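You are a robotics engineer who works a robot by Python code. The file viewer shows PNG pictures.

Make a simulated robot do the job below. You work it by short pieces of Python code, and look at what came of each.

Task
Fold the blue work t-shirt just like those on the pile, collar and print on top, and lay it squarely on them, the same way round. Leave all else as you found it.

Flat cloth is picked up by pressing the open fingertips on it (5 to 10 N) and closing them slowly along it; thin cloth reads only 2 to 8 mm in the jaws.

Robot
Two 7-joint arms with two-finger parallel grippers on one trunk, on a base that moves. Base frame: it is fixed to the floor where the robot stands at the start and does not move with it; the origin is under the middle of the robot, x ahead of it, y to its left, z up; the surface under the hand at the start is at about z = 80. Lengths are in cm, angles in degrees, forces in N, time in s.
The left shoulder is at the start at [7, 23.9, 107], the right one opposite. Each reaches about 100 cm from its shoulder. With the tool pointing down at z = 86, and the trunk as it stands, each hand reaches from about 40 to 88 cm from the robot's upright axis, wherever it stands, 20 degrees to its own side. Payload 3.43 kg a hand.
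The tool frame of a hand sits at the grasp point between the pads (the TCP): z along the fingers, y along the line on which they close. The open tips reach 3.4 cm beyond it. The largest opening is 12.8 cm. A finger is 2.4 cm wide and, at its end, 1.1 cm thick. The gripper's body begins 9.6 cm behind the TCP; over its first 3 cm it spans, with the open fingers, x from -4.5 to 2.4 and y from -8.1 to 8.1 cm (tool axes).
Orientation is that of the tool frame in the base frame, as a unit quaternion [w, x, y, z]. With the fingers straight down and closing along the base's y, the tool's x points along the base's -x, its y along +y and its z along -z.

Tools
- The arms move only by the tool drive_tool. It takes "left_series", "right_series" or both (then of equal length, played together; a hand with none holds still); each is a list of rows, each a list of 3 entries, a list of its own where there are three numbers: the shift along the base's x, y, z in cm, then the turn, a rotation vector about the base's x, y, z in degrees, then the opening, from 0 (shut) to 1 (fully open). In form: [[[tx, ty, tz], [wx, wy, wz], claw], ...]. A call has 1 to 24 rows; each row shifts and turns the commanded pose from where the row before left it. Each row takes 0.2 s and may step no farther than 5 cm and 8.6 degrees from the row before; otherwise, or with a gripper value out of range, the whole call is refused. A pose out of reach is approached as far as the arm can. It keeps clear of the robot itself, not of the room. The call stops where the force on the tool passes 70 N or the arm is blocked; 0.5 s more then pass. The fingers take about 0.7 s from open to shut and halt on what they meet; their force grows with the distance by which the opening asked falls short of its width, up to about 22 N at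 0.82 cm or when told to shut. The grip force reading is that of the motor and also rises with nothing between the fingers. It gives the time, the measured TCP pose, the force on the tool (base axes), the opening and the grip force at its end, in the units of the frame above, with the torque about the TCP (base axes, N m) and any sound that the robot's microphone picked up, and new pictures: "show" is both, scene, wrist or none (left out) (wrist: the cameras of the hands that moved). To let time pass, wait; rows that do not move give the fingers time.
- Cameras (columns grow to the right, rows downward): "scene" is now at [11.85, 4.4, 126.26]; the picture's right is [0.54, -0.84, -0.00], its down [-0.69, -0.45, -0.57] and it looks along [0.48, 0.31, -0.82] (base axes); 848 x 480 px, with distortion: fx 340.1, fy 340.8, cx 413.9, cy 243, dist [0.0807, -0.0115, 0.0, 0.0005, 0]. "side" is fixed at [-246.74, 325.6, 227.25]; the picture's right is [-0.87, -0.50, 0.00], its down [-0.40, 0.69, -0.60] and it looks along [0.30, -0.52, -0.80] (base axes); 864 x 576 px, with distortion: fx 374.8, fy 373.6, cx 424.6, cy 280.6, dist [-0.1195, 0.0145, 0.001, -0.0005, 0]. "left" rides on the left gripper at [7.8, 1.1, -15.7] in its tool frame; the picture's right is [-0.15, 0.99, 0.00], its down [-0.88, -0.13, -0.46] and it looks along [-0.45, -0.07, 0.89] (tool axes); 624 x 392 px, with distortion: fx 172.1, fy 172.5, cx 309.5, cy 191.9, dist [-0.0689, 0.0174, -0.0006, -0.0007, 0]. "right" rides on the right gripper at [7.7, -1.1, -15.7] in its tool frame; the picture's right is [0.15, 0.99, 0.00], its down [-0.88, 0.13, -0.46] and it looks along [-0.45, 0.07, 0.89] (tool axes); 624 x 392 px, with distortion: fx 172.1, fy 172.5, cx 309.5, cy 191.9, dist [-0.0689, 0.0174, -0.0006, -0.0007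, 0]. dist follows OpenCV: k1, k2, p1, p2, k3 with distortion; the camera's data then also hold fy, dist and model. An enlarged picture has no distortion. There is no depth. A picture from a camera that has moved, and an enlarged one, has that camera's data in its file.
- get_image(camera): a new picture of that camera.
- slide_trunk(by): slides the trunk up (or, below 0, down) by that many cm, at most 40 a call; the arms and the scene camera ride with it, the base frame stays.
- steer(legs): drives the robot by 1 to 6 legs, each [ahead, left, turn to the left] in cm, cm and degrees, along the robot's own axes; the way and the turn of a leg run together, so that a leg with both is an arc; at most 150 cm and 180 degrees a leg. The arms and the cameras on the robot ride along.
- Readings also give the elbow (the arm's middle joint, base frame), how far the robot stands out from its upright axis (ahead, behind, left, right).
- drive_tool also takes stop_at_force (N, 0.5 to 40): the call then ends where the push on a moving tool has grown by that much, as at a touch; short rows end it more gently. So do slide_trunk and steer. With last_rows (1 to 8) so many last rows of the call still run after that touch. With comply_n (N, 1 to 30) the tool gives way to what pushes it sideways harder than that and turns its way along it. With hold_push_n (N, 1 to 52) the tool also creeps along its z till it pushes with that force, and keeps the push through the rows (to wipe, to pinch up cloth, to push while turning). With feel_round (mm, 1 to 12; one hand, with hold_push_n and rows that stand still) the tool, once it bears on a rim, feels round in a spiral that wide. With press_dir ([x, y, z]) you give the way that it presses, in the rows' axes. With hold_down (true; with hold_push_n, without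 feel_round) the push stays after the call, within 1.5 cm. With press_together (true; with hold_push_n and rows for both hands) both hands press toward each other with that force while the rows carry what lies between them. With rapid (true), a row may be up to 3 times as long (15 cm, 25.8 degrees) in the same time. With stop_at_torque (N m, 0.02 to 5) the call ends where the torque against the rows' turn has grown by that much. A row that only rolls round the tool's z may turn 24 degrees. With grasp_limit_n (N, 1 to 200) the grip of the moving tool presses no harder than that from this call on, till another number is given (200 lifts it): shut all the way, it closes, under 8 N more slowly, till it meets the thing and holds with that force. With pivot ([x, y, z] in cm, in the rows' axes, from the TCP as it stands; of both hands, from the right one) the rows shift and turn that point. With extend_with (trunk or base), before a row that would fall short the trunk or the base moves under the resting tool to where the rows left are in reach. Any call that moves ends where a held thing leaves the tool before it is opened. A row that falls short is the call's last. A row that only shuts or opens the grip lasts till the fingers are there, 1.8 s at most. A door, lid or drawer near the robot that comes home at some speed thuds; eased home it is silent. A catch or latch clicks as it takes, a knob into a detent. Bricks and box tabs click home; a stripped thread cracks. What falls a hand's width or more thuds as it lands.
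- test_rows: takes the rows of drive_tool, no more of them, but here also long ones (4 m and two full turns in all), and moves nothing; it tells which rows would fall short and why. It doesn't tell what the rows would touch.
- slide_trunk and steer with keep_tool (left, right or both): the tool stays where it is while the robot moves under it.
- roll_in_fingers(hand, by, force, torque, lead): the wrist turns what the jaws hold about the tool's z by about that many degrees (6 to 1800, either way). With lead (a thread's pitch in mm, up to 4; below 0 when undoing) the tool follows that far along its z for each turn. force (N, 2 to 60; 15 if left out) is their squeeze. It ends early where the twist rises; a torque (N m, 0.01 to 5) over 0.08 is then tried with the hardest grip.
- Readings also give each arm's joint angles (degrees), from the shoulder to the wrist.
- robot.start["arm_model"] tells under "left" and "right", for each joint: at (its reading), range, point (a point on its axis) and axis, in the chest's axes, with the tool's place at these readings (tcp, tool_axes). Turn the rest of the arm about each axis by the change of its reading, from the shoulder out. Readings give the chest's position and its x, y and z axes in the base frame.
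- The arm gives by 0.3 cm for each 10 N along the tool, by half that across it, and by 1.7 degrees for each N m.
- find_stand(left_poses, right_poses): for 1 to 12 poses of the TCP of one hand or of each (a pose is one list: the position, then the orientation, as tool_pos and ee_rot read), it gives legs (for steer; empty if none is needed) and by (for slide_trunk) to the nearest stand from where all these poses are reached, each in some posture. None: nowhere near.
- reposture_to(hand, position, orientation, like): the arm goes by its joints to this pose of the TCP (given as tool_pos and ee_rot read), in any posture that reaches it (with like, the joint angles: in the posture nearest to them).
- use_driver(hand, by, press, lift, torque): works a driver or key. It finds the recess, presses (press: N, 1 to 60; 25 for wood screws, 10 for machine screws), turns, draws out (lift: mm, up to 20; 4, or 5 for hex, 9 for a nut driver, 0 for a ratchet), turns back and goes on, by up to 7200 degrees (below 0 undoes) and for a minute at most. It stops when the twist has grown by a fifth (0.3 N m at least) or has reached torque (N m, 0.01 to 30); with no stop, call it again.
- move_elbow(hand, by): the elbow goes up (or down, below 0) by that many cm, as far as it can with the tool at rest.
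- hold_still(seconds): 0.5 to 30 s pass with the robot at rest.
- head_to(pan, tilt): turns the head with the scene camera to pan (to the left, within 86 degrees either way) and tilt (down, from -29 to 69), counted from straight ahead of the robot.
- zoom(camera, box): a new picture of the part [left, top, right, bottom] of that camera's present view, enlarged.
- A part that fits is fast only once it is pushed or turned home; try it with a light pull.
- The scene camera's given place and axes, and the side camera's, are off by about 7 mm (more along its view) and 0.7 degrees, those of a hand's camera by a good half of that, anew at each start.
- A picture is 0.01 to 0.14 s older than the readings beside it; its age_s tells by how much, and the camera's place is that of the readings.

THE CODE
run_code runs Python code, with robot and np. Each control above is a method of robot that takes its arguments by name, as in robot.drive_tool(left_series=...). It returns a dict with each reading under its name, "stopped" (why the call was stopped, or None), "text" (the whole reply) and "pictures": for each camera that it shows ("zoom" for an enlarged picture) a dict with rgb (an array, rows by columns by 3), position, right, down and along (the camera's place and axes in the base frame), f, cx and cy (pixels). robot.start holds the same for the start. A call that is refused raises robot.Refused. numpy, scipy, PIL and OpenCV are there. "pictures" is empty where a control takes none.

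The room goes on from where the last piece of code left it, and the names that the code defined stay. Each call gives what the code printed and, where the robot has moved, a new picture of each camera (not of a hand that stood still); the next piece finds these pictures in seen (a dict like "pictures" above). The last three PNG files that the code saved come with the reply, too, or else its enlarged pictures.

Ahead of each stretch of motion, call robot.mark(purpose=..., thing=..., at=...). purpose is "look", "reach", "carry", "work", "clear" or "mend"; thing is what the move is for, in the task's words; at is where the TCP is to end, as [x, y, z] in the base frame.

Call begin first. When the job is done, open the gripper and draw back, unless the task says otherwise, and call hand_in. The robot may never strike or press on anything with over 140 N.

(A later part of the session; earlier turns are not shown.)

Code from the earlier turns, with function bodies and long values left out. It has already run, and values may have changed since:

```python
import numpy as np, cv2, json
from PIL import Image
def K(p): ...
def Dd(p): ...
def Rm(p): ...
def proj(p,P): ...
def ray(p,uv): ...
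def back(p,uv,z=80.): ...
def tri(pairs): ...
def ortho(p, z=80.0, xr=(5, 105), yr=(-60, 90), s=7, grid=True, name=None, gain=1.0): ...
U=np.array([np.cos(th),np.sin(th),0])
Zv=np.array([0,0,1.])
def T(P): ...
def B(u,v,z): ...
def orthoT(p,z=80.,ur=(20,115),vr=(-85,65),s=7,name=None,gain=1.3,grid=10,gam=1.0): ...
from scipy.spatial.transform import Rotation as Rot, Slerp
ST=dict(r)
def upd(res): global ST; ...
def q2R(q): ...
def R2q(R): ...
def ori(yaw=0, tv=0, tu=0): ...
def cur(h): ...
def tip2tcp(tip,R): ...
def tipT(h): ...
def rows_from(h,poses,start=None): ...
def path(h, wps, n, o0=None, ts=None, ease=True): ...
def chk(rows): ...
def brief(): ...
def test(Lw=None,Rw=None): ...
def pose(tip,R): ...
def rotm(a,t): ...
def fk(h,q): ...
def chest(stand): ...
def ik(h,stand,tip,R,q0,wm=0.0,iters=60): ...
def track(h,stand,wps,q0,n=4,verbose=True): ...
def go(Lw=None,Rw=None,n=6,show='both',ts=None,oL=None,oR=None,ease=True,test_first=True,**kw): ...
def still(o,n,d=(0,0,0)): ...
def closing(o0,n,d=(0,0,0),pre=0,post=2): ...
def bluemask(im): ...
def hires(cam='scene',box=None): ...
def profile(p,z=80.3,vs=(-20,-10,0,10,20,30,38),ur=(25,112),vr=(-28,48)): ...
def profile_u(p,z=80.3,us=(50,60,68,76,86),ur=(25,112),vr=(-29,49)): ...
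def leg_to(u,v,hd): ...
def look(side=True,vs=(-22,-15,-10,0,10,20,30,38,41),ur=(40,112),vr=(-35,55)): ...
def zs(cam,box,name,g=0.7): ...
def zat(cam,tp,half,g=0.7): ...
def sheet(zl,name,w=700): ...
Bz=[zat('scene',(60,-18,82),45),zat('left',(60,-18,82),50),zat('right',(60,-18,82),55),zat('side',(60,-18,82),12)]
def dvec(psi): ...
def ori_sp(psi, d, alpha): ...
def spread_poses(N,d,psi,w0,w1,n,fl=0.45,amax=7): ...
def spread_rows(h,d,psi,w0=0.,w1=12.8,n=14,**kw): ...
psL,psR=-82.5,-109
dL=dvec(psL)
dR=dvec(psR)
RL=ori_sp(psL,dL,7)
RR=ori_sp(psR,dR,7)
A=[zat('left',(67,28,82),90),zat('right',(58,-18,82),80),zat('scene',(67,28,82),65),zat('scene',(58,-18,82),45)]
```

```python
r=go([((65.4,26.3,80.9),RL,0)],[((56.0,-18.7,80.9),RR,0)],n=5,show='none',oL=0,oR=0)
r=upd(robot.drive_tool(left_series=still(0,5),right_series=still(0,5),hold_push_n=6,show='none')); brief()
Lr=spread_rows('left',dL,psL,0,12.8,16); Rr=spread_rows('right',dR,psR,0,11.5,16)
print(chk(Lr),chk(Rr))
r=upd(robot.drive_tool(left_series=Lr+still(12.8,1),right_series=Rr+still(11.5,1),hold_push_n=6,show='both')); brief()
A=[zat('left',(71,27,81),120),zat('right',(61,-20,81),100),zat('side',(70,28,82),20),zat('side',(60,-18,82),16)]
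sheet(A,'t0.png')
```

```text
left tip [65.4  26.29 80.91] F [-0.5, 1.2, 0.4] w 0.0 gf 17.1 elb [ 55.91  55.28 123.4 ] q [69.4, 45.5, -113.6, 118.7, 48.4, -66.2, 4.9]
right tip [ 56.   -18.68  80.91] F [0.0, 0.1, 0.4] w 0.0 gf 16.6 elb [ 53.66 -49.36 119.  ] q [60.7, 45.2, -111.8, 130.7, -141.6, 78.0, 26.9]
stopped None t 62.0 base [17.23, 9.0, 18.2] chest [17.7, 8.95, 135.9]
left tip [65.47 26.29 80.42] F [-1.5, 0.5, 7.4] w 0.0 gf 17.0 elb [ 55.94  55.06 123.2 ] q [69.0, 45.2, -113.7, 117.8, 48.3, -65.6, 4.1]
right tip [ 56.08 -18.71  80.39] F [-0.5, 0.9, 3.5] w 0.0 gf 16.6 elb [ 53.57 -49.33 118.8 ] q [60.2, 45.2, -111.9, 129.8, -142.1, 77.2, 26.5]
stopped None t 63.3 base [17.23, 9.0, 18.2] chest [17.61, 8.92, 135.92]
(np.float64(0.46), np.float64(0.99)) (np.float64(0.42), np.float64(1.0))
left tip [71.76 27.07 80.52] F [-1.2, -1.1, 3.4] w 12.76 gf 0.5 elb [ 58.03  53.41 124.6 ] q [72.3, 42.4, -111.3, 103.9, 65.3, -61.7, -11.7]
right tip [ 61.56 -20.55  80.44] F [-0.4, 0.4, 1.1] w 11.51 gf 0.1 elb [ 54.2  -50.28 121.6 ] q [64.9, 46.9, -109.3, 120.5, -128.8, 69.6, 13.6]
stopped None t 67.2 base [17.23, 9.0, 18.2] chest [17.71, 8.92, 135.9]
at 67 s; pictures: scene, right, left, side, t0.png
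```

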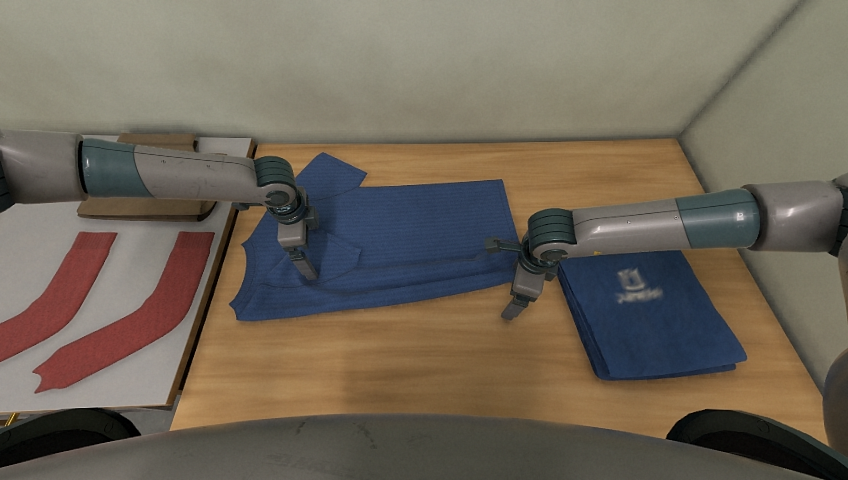

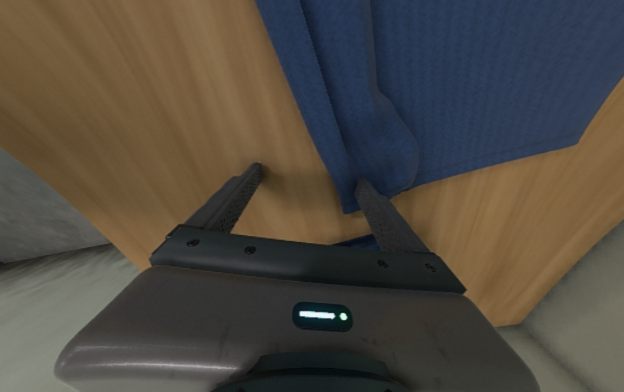

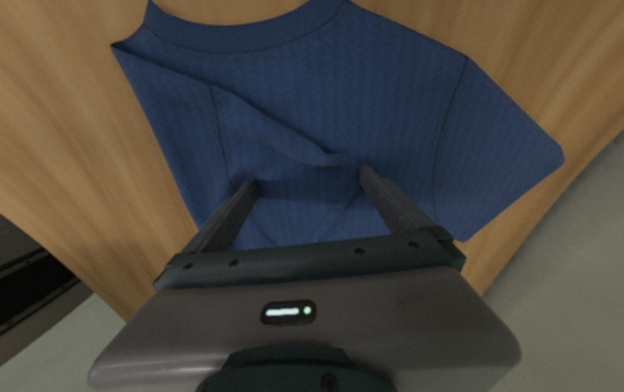

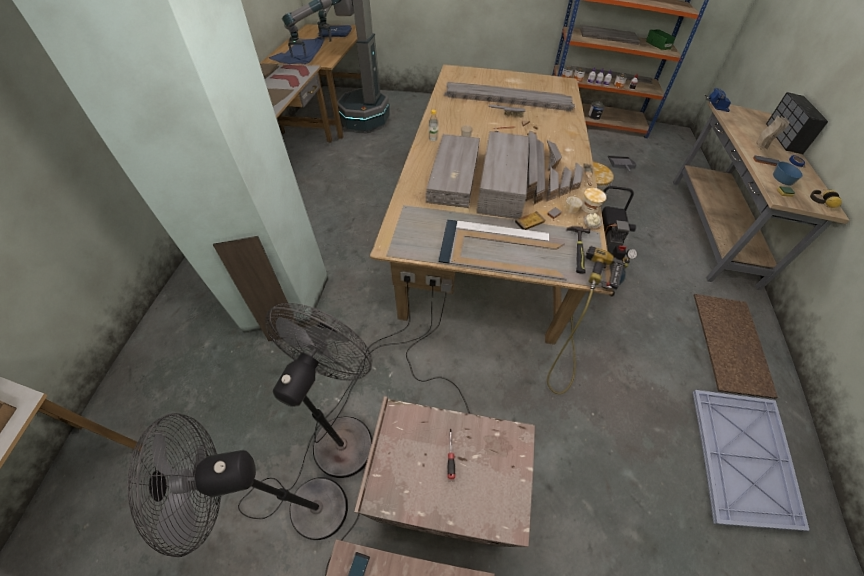

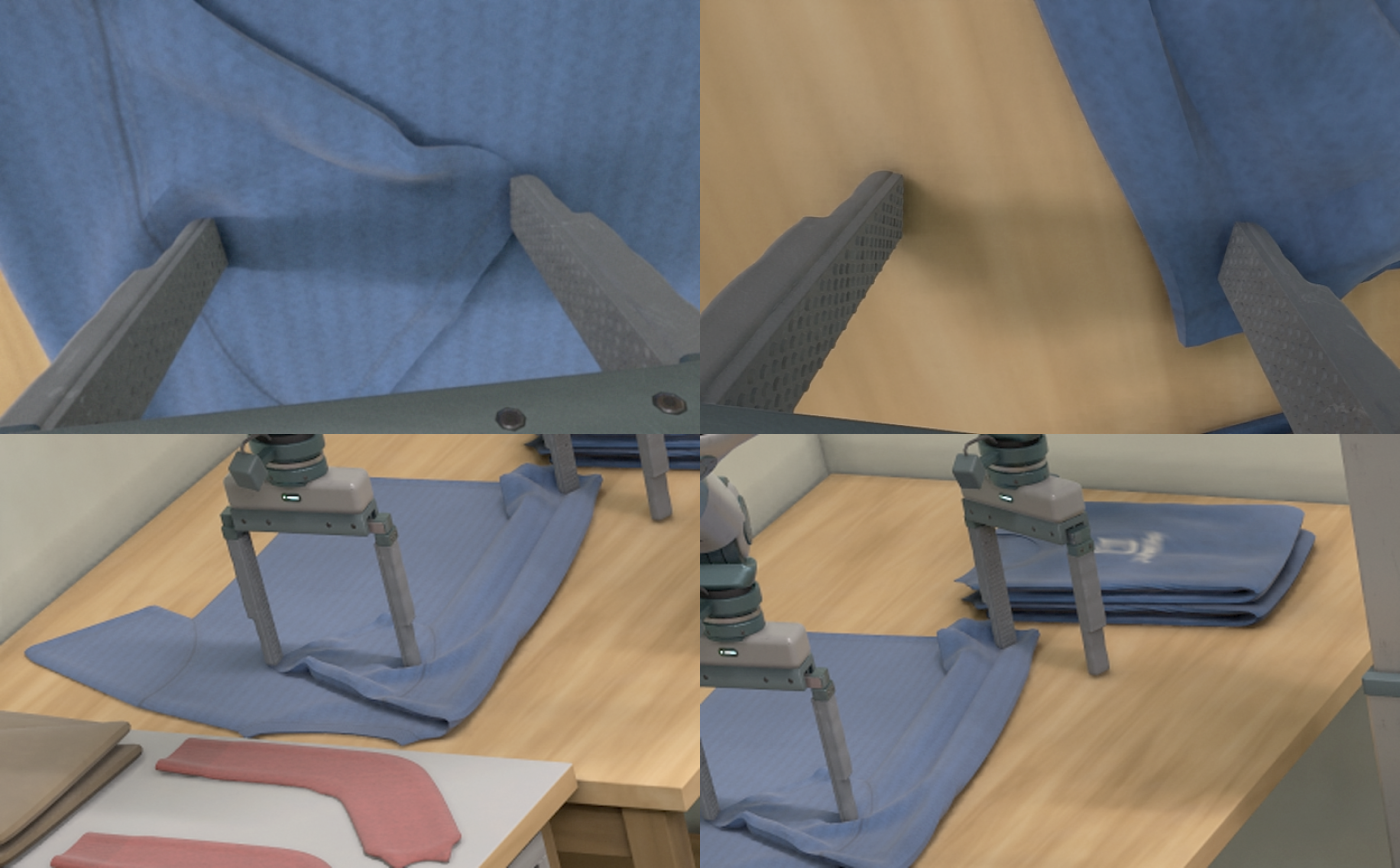

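```python
S,Zz=look(side=False,ur=(45,110))
p=robot.get_image(camera='right')['pictures']['right']
zz=robot.zoom(camera='right',box=[220,0,620,250])['pictures']['zoom']
orthoT(zz,80.5,name='t1.png',ur=(48,98),vr=(-30,10),s=18,gain=1.9)
print(T(back(p,[[345,213],[576,143]],80.4)))
```

```text
{-22: (70.1, 86.1), -15: (62.8, 94.0), -10: (61.7, 93.5), 0: (59.7, 92.8), 10: (58.1, 92.1), 20: (57.0, 99.1), 30: (55.7, 104.2), 38: (55.0, 80.9), 41: (55.2, 84.0)}
[[ 65.3  -26.56  80.4 ]
 [ 94.53 -22.46  80.4 ]]
at 67 s; pictures: t0.png, t1.png
```

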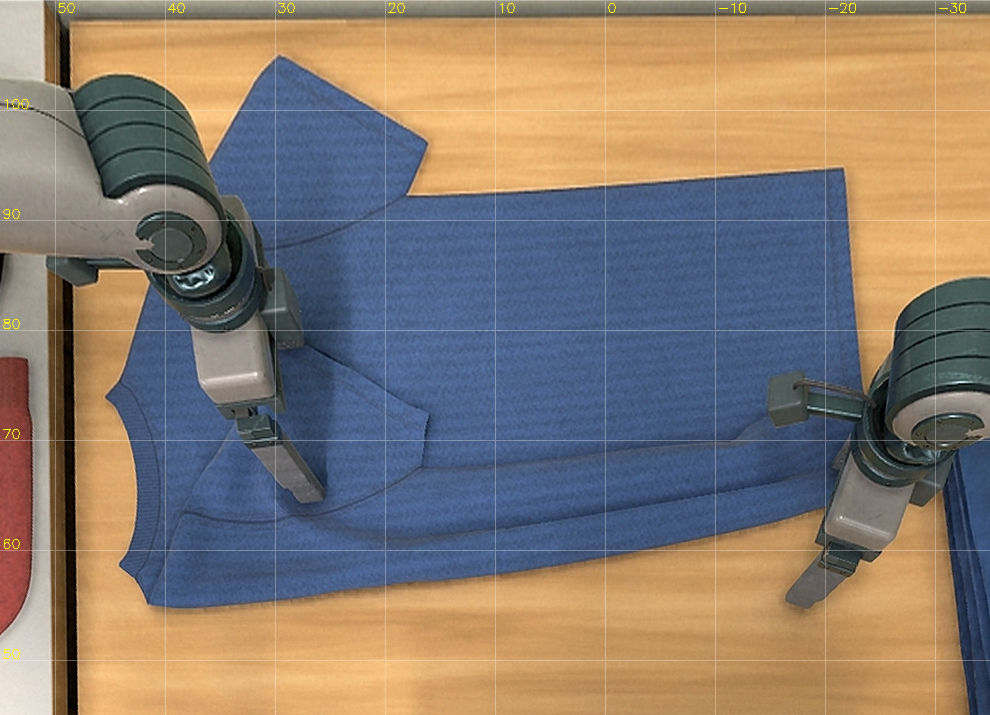

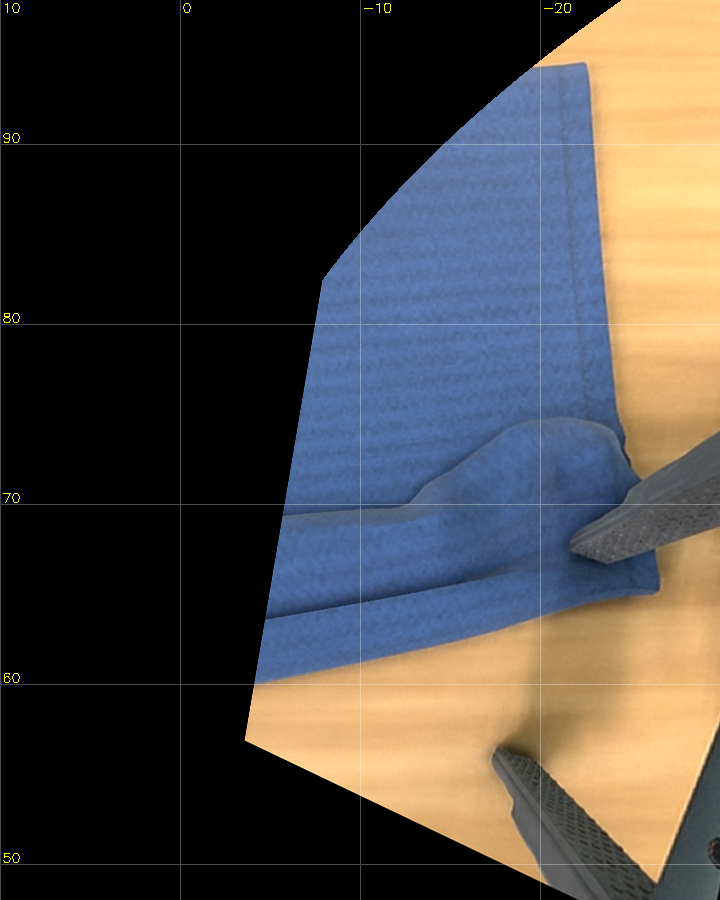

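```python
robot.mark(purpose='mend',thing='hem end of the blue t-shirt, dragged inward',at=list(tip2tcp(B(52.5,-18,80.6),ori(psR))))
p,R=cur('right'); tip=tipT('right'); far=tip+dR*6.3+np.array([0,0,.22])
R2=ori_sp(psR,dR,-2.0); tip2=far-dR*6.3+np.array([0,0,.22]); print(far,tip2)
Rr=rows_from('right',path('right',[(tip2,R2,11.5)],2))+still(11.5,4)
mv=B(-8.8,2.7,0); Rr+=still(11.5,12,mv/12)+still(11.5,1)
r=upd(robot.drive_tool(left_series=still(12.8,len(Rr)),right_series=Rr,hold_push_n=5,show='both')); brief()
S,Zz=look(ur=(45,110))
```

```text
[ 67.51676703 -22.60107937  80.66      ] [ 61.56 -20.55  80.88]
left tip [71.74 27.05 80.46] F [-1.2, 0.1, 6.1] w 12.76 gf 0.2 elb [ 58.09  53.29 124.5 ] q [72.2, 42.2, -111.2, 103.6, 65.7, -61.8, -12.1]
right tip [ 52.89 -17.88  80.67] F [1.9, -0.1, 4.5] w 11.54 gf 0.7 elb [ 52.78 -50.12 118.9 ] q [59.3, 46.7, -109.3, 129.8, -132.9, 74.0, 21.7]
stopped None t 71.3 base [17.23, 9.0, 18.2] chest [17.65, 8.91, 135.91]
{-22: (59.5, 92.2), -15: (56.0, 92.5), -10: (56.2, 92.6), 0: (56.8, 92.3), 10: (56.7, 92.1), 20: (56.5, 99.0), 30: (55.7, 104.1), 38: (55.0, 80.8), 41: (55.2, 83.9)}
at 71 s; pictures: scene, right, side, t0.png, t1.png
```

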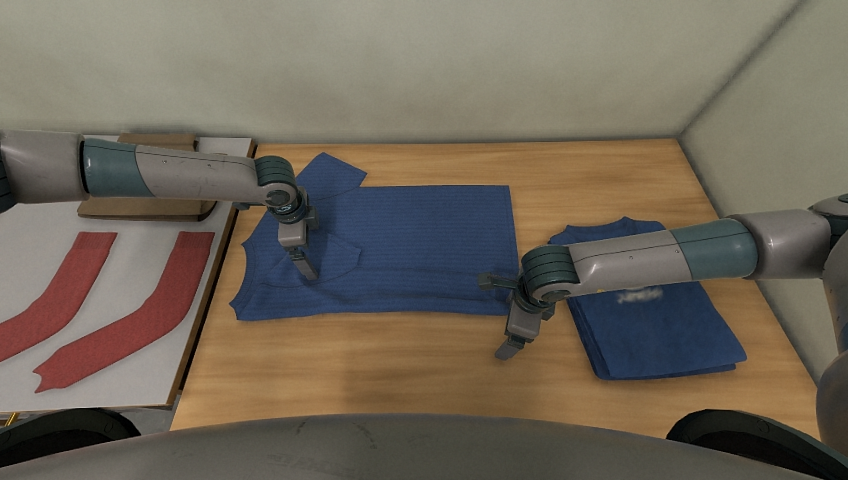

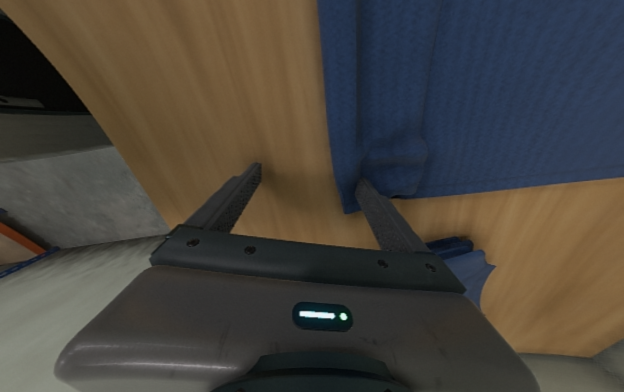

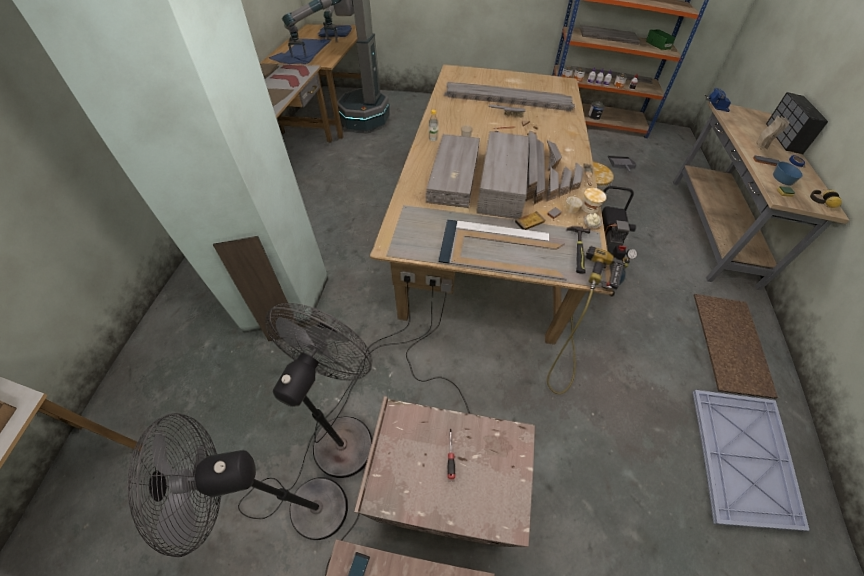

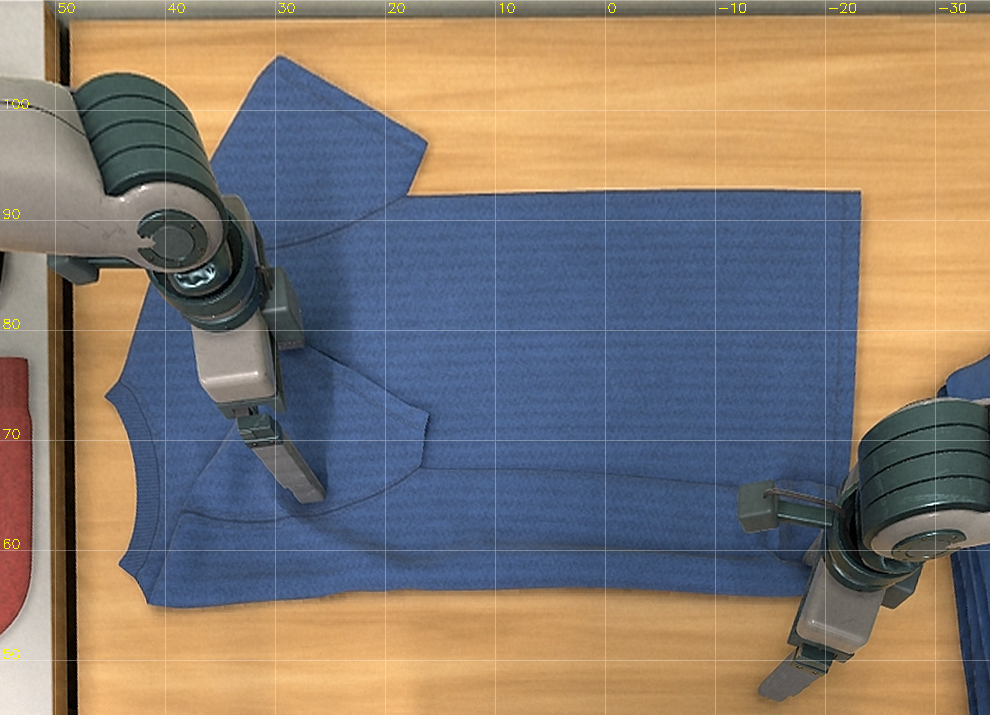

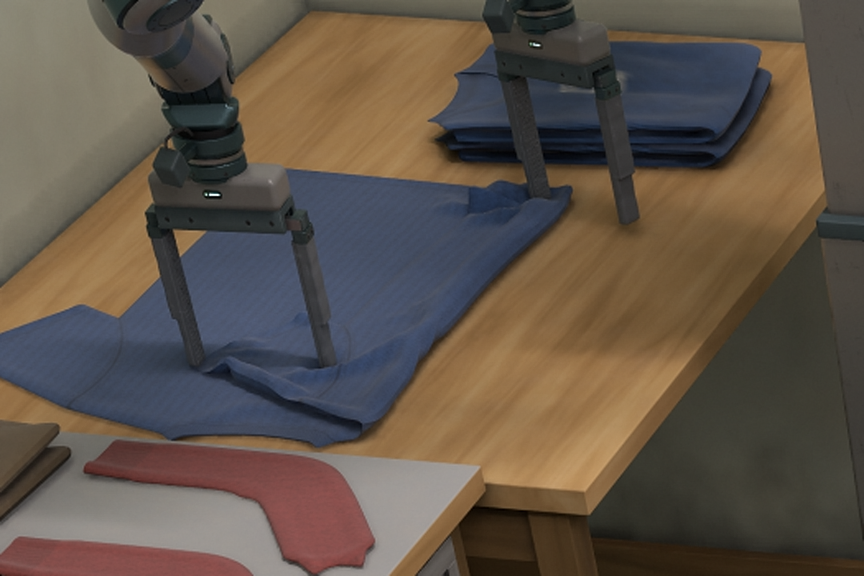

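```python
L0=tipT('left'); Rt0=tipT('right')
for tl,tr in ((-45,-40),(-50,-50),(-55,-60)):
    t=test([(L0+[0,0,6],cur('left')[1]),((88,28,90),ori(-40,-6)),((102,28,83),ori(0,-14)),((102,28,80.3),ori(0,-14)),((92,28,89),ori(0,-30)),((82,28,97),ori(0,tl+5)),((72,28,89),ori(0,tl)),((66,28,84),ori(0,tl))],
           [(Rt0+[0,0,6],cur('right')[1]),((72,-20,88),ori(-100)),((90.5,-21.5,83),ori(-90)),((90.5,-21.5,80.2),ori(-90)),((86,-21.5,83),ori(-90,-20)),((82,-21.5,86),ori(-90,tr+10)),((79,-21.5,84.5),ori(-90,tr)),((76,-21.5,83),ori(-90,tr))])
```

```text
right hand would fall short: row 7, 8 (row 7: joint 5 at its end (1 is at the shoulder); short by 1.0 cm and 3.0 degrees; another posture of the arm reaches the last pose; with extend_with the robot looks for a place from which the rows are in reach)
right hand would fall short: row 7, 8 (row 7: joint 5 at its end (1 is at the shoulder); short by 4.1 cm and 11.0 degrees; another posture of the arm reaches the last pose; with extend_with the robot looks for a place from which the rows are in reach)
right hand would fall short: row 6, 7, 8 (row 6: joint 5 at its end (1 is at the shoulder); short by 2.1 cm and 11.0 degrees; another posture of the arm reaches the last pose; with extend_with the robot looks for a place from which the rows are in reach)
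at 71 s; pictures: scene, side
```

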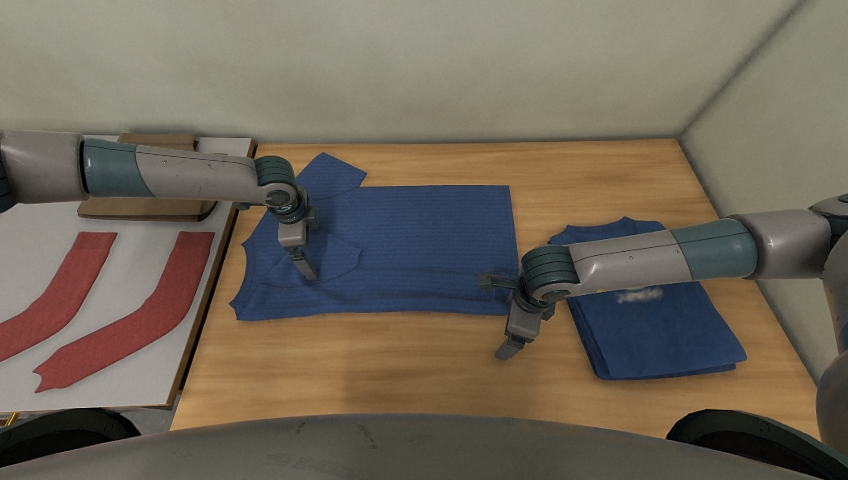

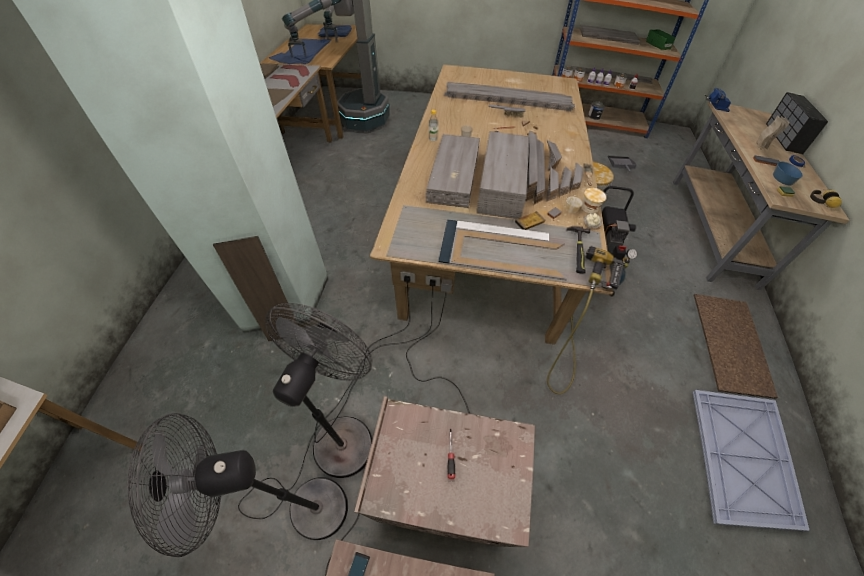

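```python
robot.mark(purpose='reach',thing='far sleeve and hem corner of the blue t-shirt',at=list(tip2tcp(B(102.3,28,80.3),ori(0,-14))))
r=go([(L0+[0.5,0,5],cur('left')[1],12.8),((88,28,89),ori(-35,-9),7),((101,28.2,83),ori(0,-16),3.8)],
     [(Rt0+[0.5,0,5],cur('right')[1],11.5),((74,-20,88),ori(-99),7),((90,-21.5,83),ori(-90),3.6)],n=22,ts=[.17,.62,1])
PP=r['pictures']
zl=robot.zoom(camera='left',box=[190,90,430,250])['pictures']['zoom']; zr=robot.zoom(camera='right',box=[190,90,430,250])['pictures']['zoom']
S,Zz=look(ur=(45,110))
a=orthoT(zl,80.2,ur=(90,112),vr=(17,39),s=24,gain=1.7); b=orthoT(zr,80.2,ur=(80,102),vr=(-32,-10),s=24,gain=1.7)
Image.fromarray(np.hstack([a,b])).save('t2.png')
```

```text
left tip [101.03  28.29  82.73] F [-0.3, 0.6, -0.7] w 3.85 gf 0.1 elb [ 64.33  40.36 121.6 ] q [69.7, 22.8, -94.0, 49.9, 72.7, -55.9, 33.9]
right tip [ 89.84 -21.51  82.81] F [0.0, 0.1, 1.0] w 3.51 gf 0.1 elb [ 63.4  -38.48 123.5 ] q [72.2, 28.2, -99.3, 64.6, -97.2, 67.5, -50.9]
stopped None t 77.4 base [17.23, 9.0, 18.2] chest [17.95, 9.01, 135.94]
{-22: (56.3, 88.7), -15: (56.1, 92.4), -10: (56.2, 92.4), 0: (56.8, 92.4), 10: (56.6, 92.1), 20: (56.4, 99.2), 30: (55.7, 104.1), 38: (55.0, 91.3), 41: (55.2, 84.9)}
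at 77 s; pictures: scene, right, left, side, t0.png, t1.png, t2.png
```

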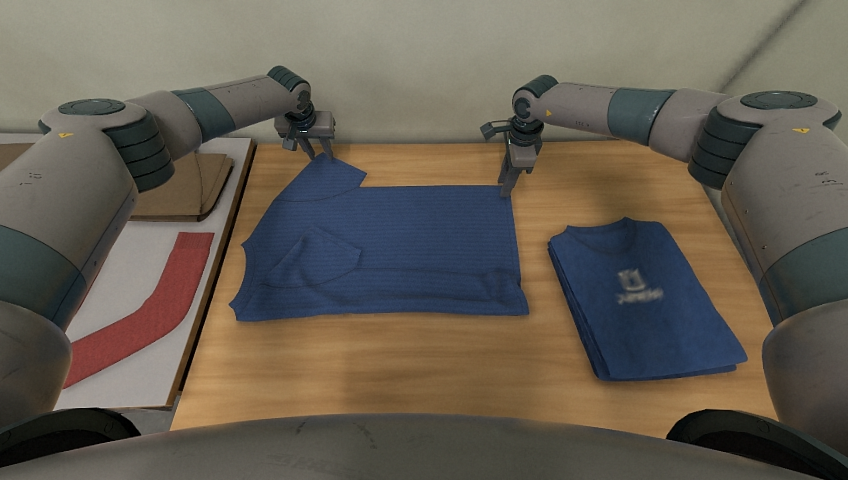

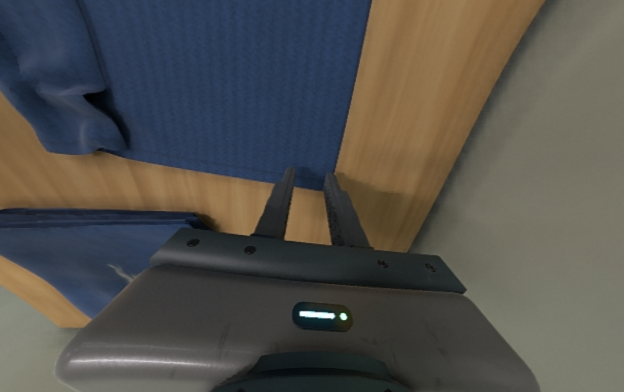

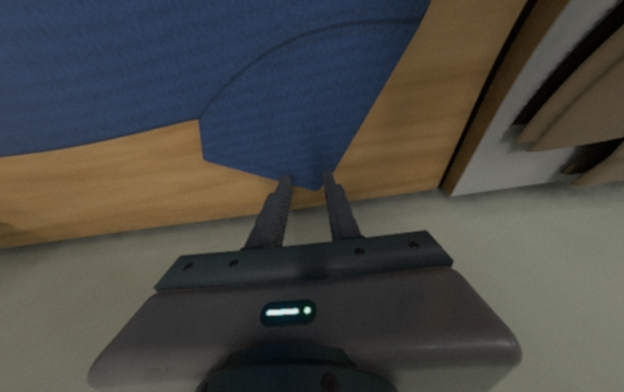

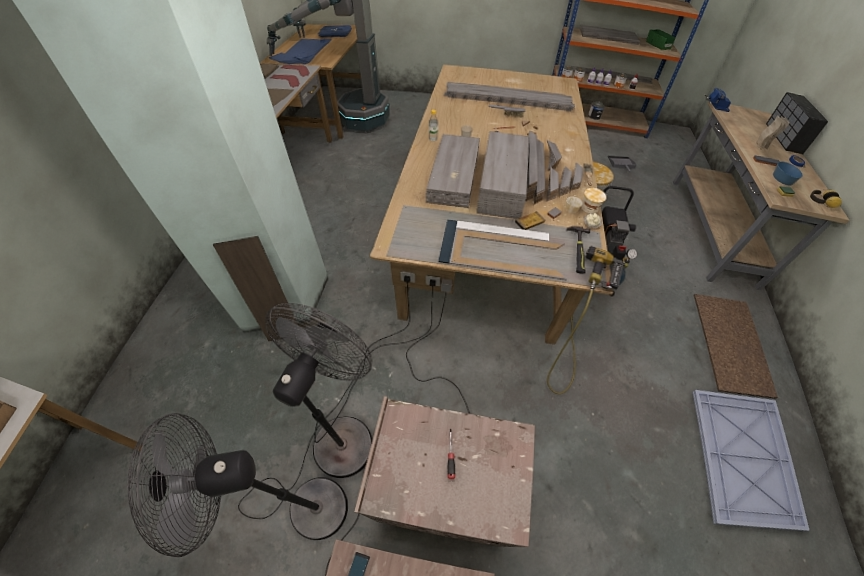

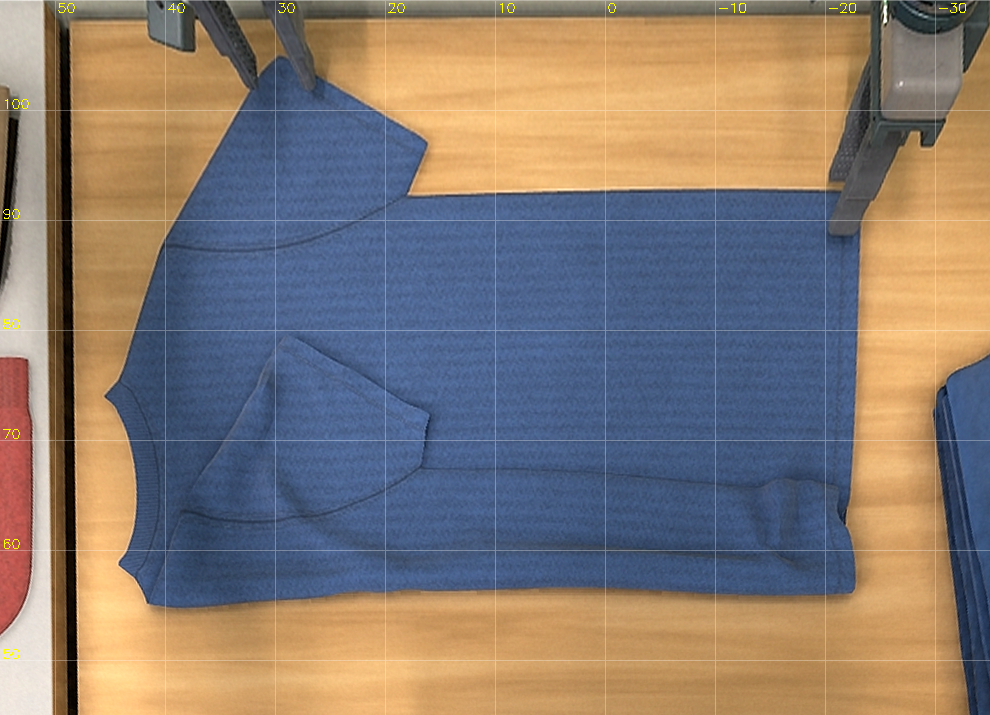

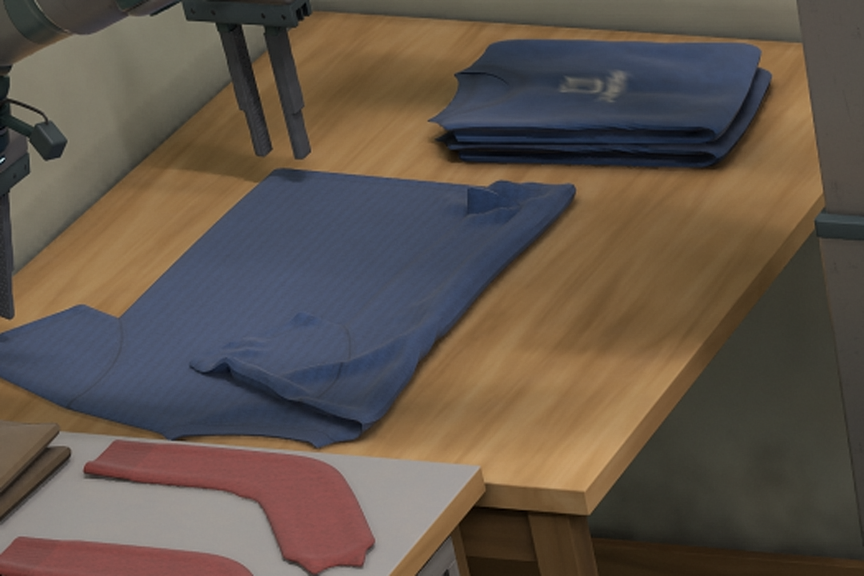

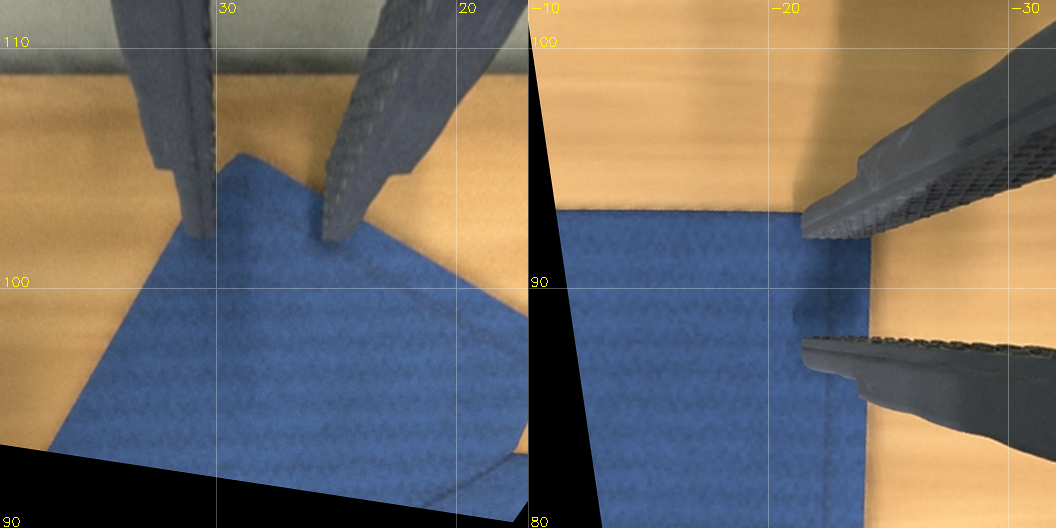

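```python
r=go([((102.8,28.3,81.0),ori(0,-13),3.8)],[((90.7,-22.3,80.7),ori(-90),3.5)],n=4,show='none')
r=upd(robot.drive_tool(left_series=still(3.8,7),right_series=still(3.5,7),hold_push_n=7,show='none')); brief()
if ST['left_contact_force'][2]>4.5 and ST['right_contact_force'][2]>4.5:
    r=upd(robot.drive_tool(left_series=closing(3.8,10,pre=1),right_series=closing(3.5,10,-1.5*U,pre=1),hold_push_n=7,show='both')); brief()
A=[zat('left',tipT('left'),60),zat('right',tipT('right'),60),zat('scene',tipT('left'),50),zat('scene',tipT('right'),50)]
sheet(A,'t0.png')
```

```text
left tip [102.81  28.21  81.05] F [-0.8, 0.9, -0.2] w 3.85 gf 0.0 elb [ 65.34  34.86 120.2 ] q [68.1, 15.2, -90.4, 32.0, 78.7, -56.2, 20.4]
right tip [ 90.71 -22.27  80.71] F [-0.4, 1.0, 0.5] w 3.51 gf 0.1 elb [ 63.49 -37.24 122.2 ] q [70.4, 26.4, -98.9, 58.9, -96.6, 66.0, -54.7]
stopped None t 79.3 base [17.23, 9.0, 18.2] chest [17.96, 9.01, 135.94]
left tip [103.11  28.31  80.39] F [-1.6, 0.8, 7.9] w 3.85 gf 0.0 elb [ 65.53  32.58 119.7 ] q [67.4, 12.2, -89.0, 24.9, 80.0, -55.5, 15.6]
right tip [ 90.72 -22.31  80.21] F [-0.2, -0.2, 7.7] w 3.51 gf 0.0 elb [ 63.55 -36.74 121.7 ] q [69.8, 25.6, -98.8, 57.1, -96.3, 65.8, -55.8]
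stopped None t 81.1 base [17.23, 9.0, 18.2] chest [17.73, 8.94, 135.95]
left tip [103.21  28.18  80.39] F [-0.6, 0.6, 7.1] w 0.41 gf 13.6 elb [ 65.53  32.58 119.7 ] q [67.3, 12.1, -88.5, 24.6, 80.1, -55.4, 15.1]
right tip [ 89.35 -22.3   80.23] F [2.0, 1.3, 6.6] w 0.59 gf 15.9 elb [ 62.89 -38.41 122.  ] q [70.0, 28.0, -99.5, 62.7, -98.1, 65.0, -51.9]
stopped None t 83.9 base [17.23, 9.0, 18.2] chest [17.79, 8.92, 135.95]
at 84 s; pictures: scene, right, left, side, t0.png
```

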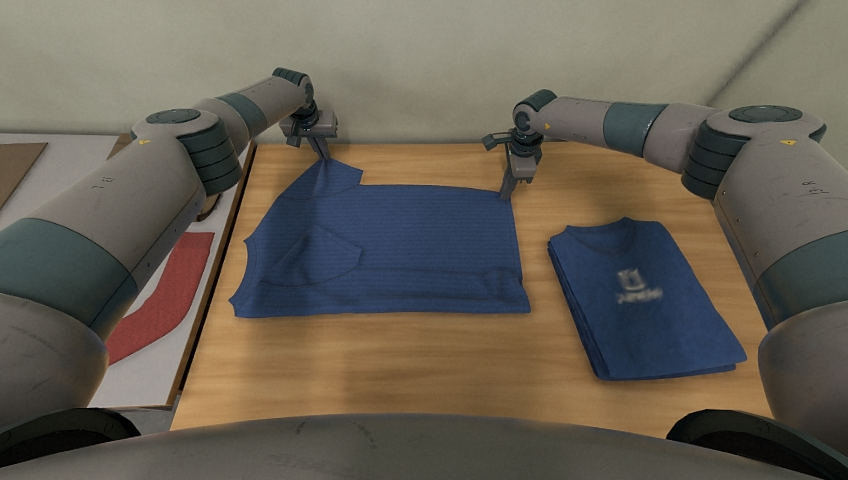

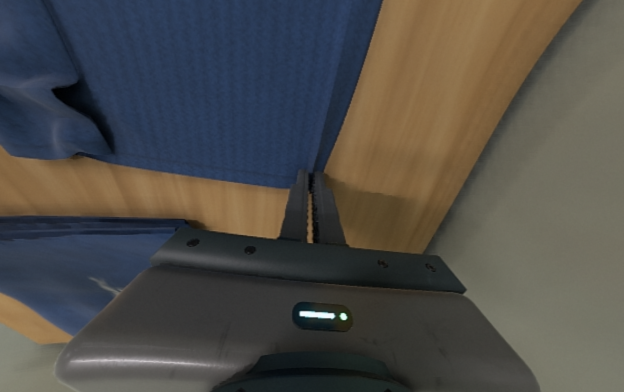

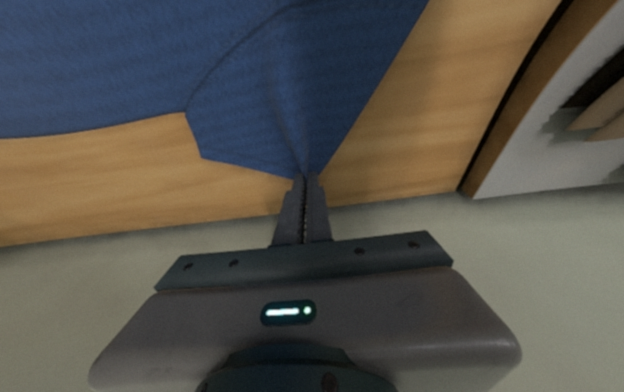

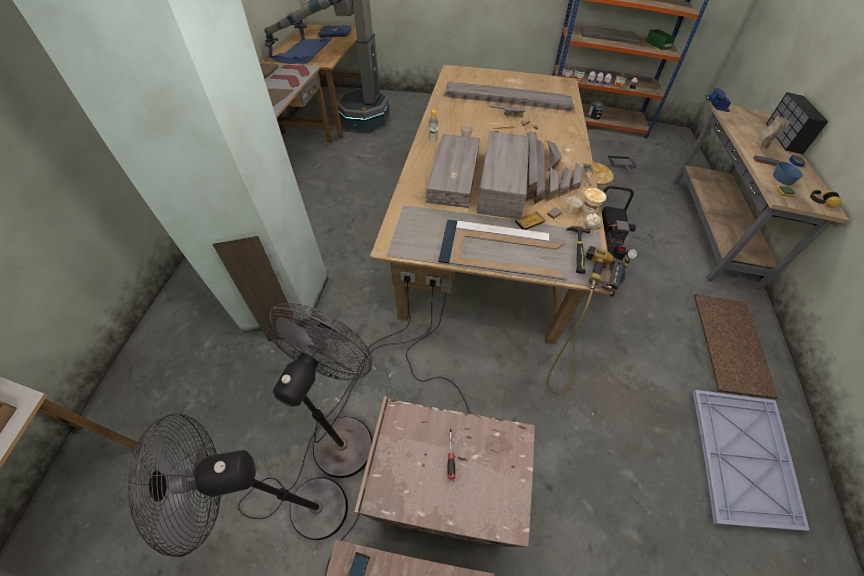

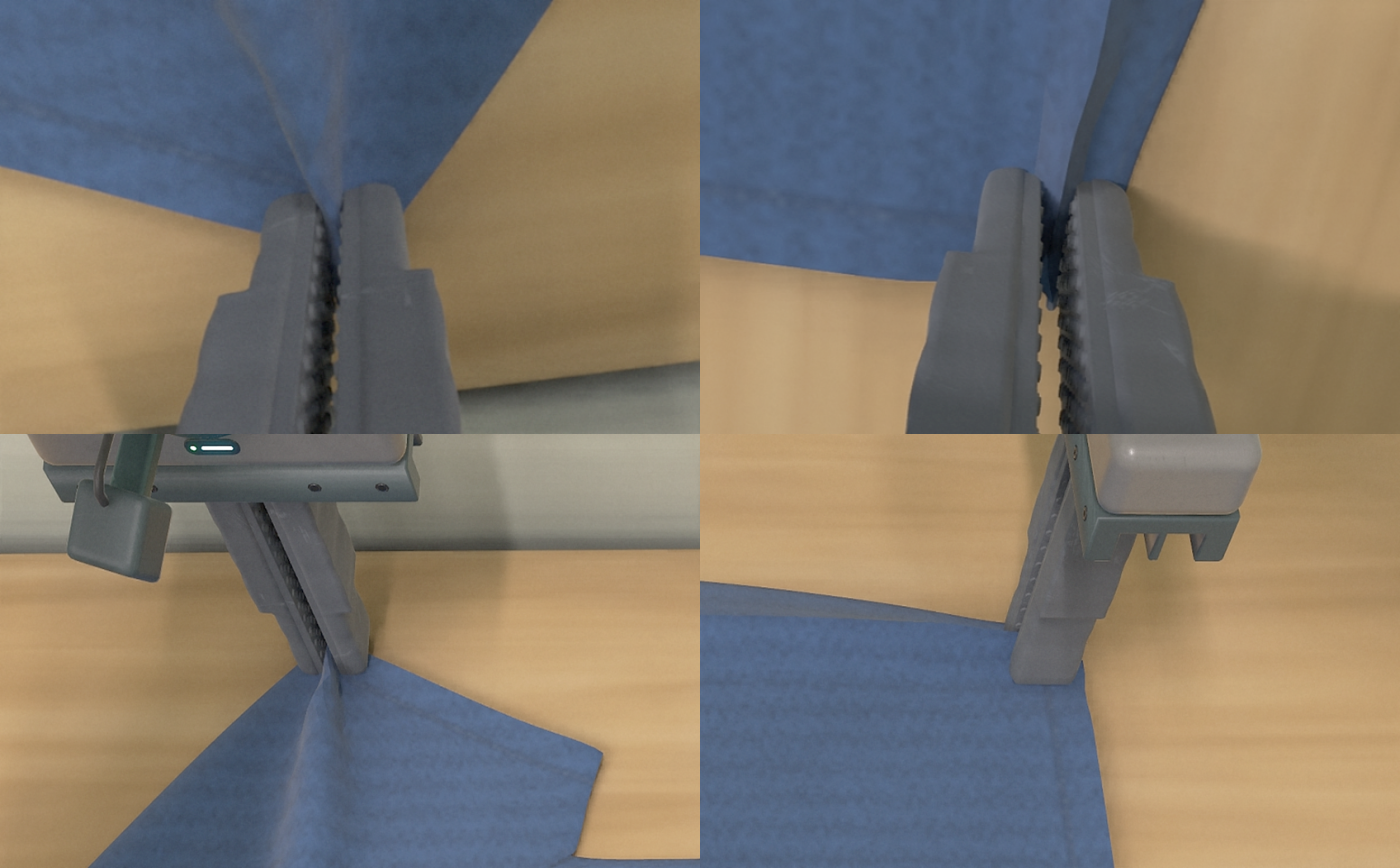

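```python
S,Zz=look(side=False,ur=(45,110))
zp=robot.zoom(camera='scene',box=[530,200,760,395])['pictures']['zoom']
orthoT(zp,83.0,ur=(38,86),vr=(-68,-24),s=16,name='t1.png',gain=1.6)
```

```text
{-22: (56.7, 87.8), -15: (56.5, 91.0), -10: (56.5, 91.6), 0: (56.8, 92.7), 10: (56.6, 92.7), 20: (56.4, 99.0), 30: (56.0, 104.6), 38: (55.7, 90.5), 41: (55.9, 83.6)}
at 84 s; pictures: t0.png, t1.png
```

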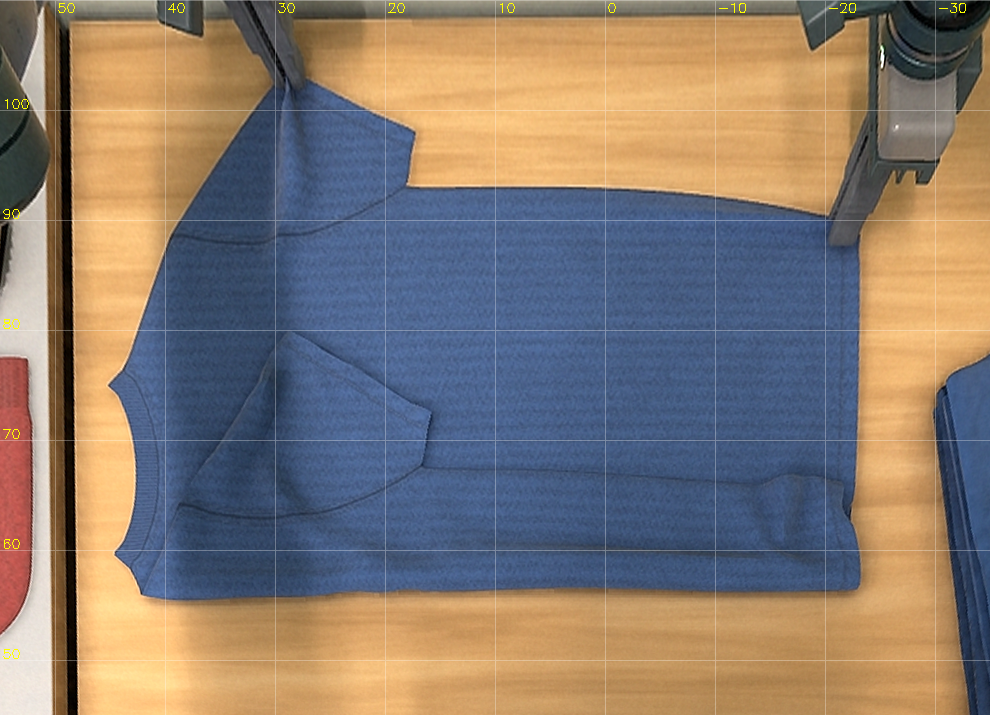

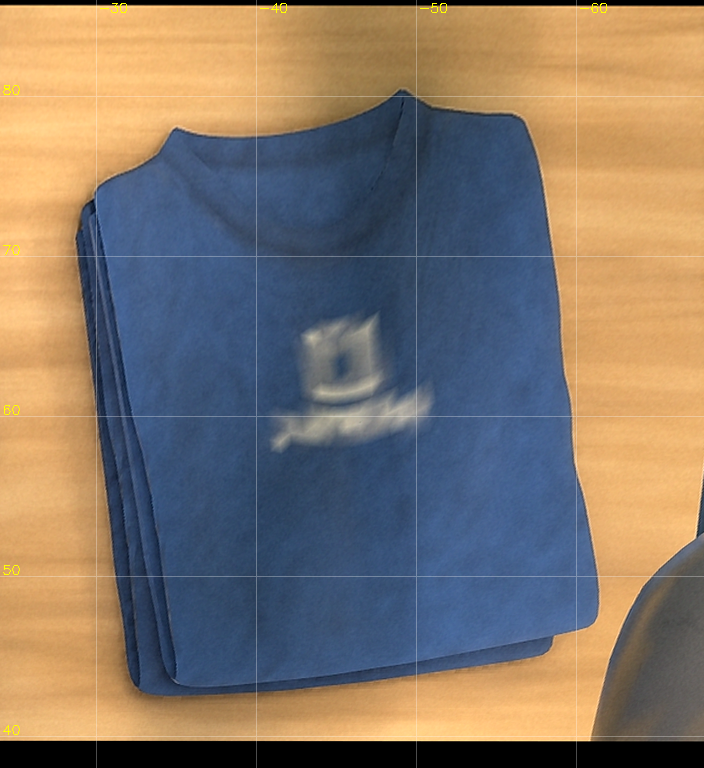

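```python
robot.mark(purpose='work',thing='far side and sleeve of the blue t-shirt, folded in',at=list(tip2tcp(B(68,28.2,84),ori(0,-54))))
r=go([((100.6,28.2,83.3),ori(0,-19),0),((93,28.2,90.3),ori(0,-33),0),((83.8,28.2,97.0),ori(0,-46),0),((76,28.2,90.5),ori(0,-52),0),((69.3,28.2,84.2),ori(0,-54),0)],
     [((88.7,-22.3,81.3),ori(-90,-5),0),((86.6,-22.3,83.3),ori(-90,-16),0),((84,-22.3,84.8),ori(-90,-28),0),((81.8,-22.3,84),ori(-90,-33),0),((79.8,-22.3,82.8),ori(-90,-33),0)],n=24,ts=[.09,.3,.55,.78,1],oL=0,oR=0)
S,Zz=look(ur=(45,100))
```

```text
left tip [69.15 28.35 83.8 ] F [-1.3, 1.1, -1.4] w 0.41 gf 13.7 elb [ 44.14  58.88 113.7 ] q [40.3, 52.6, -103.3, 125.4, -24.9, -77.2, 104.9]
right tip [ 79.65 -22.36  82.4 ] F [1.4, 2.5, -1.6] w 0.55 gf 16.0 elb [ 53.09 -50.44 120.  ] q [60.7, 47.4, -102.5, 111.0, -159.0, 61.8, -1.6]
stopped None t 90.1 base [17.23, 9.0, 18.2] chest [17.68, 8.95, 135.9]
{-22: (56.6, 83.4), -15: (56.5, 84.0), -10: (56.5, 83.9), 0: (56.8, 83.5), 10: (56.7, 83.2), 20: (56.4, 83.0), 30: (56.0, 83.1), 38: (66.4, 82.9), 41: (65.9, 82.7)}
at 90 s; pictures: scene, right, left, side, t0.png, t1.png
```

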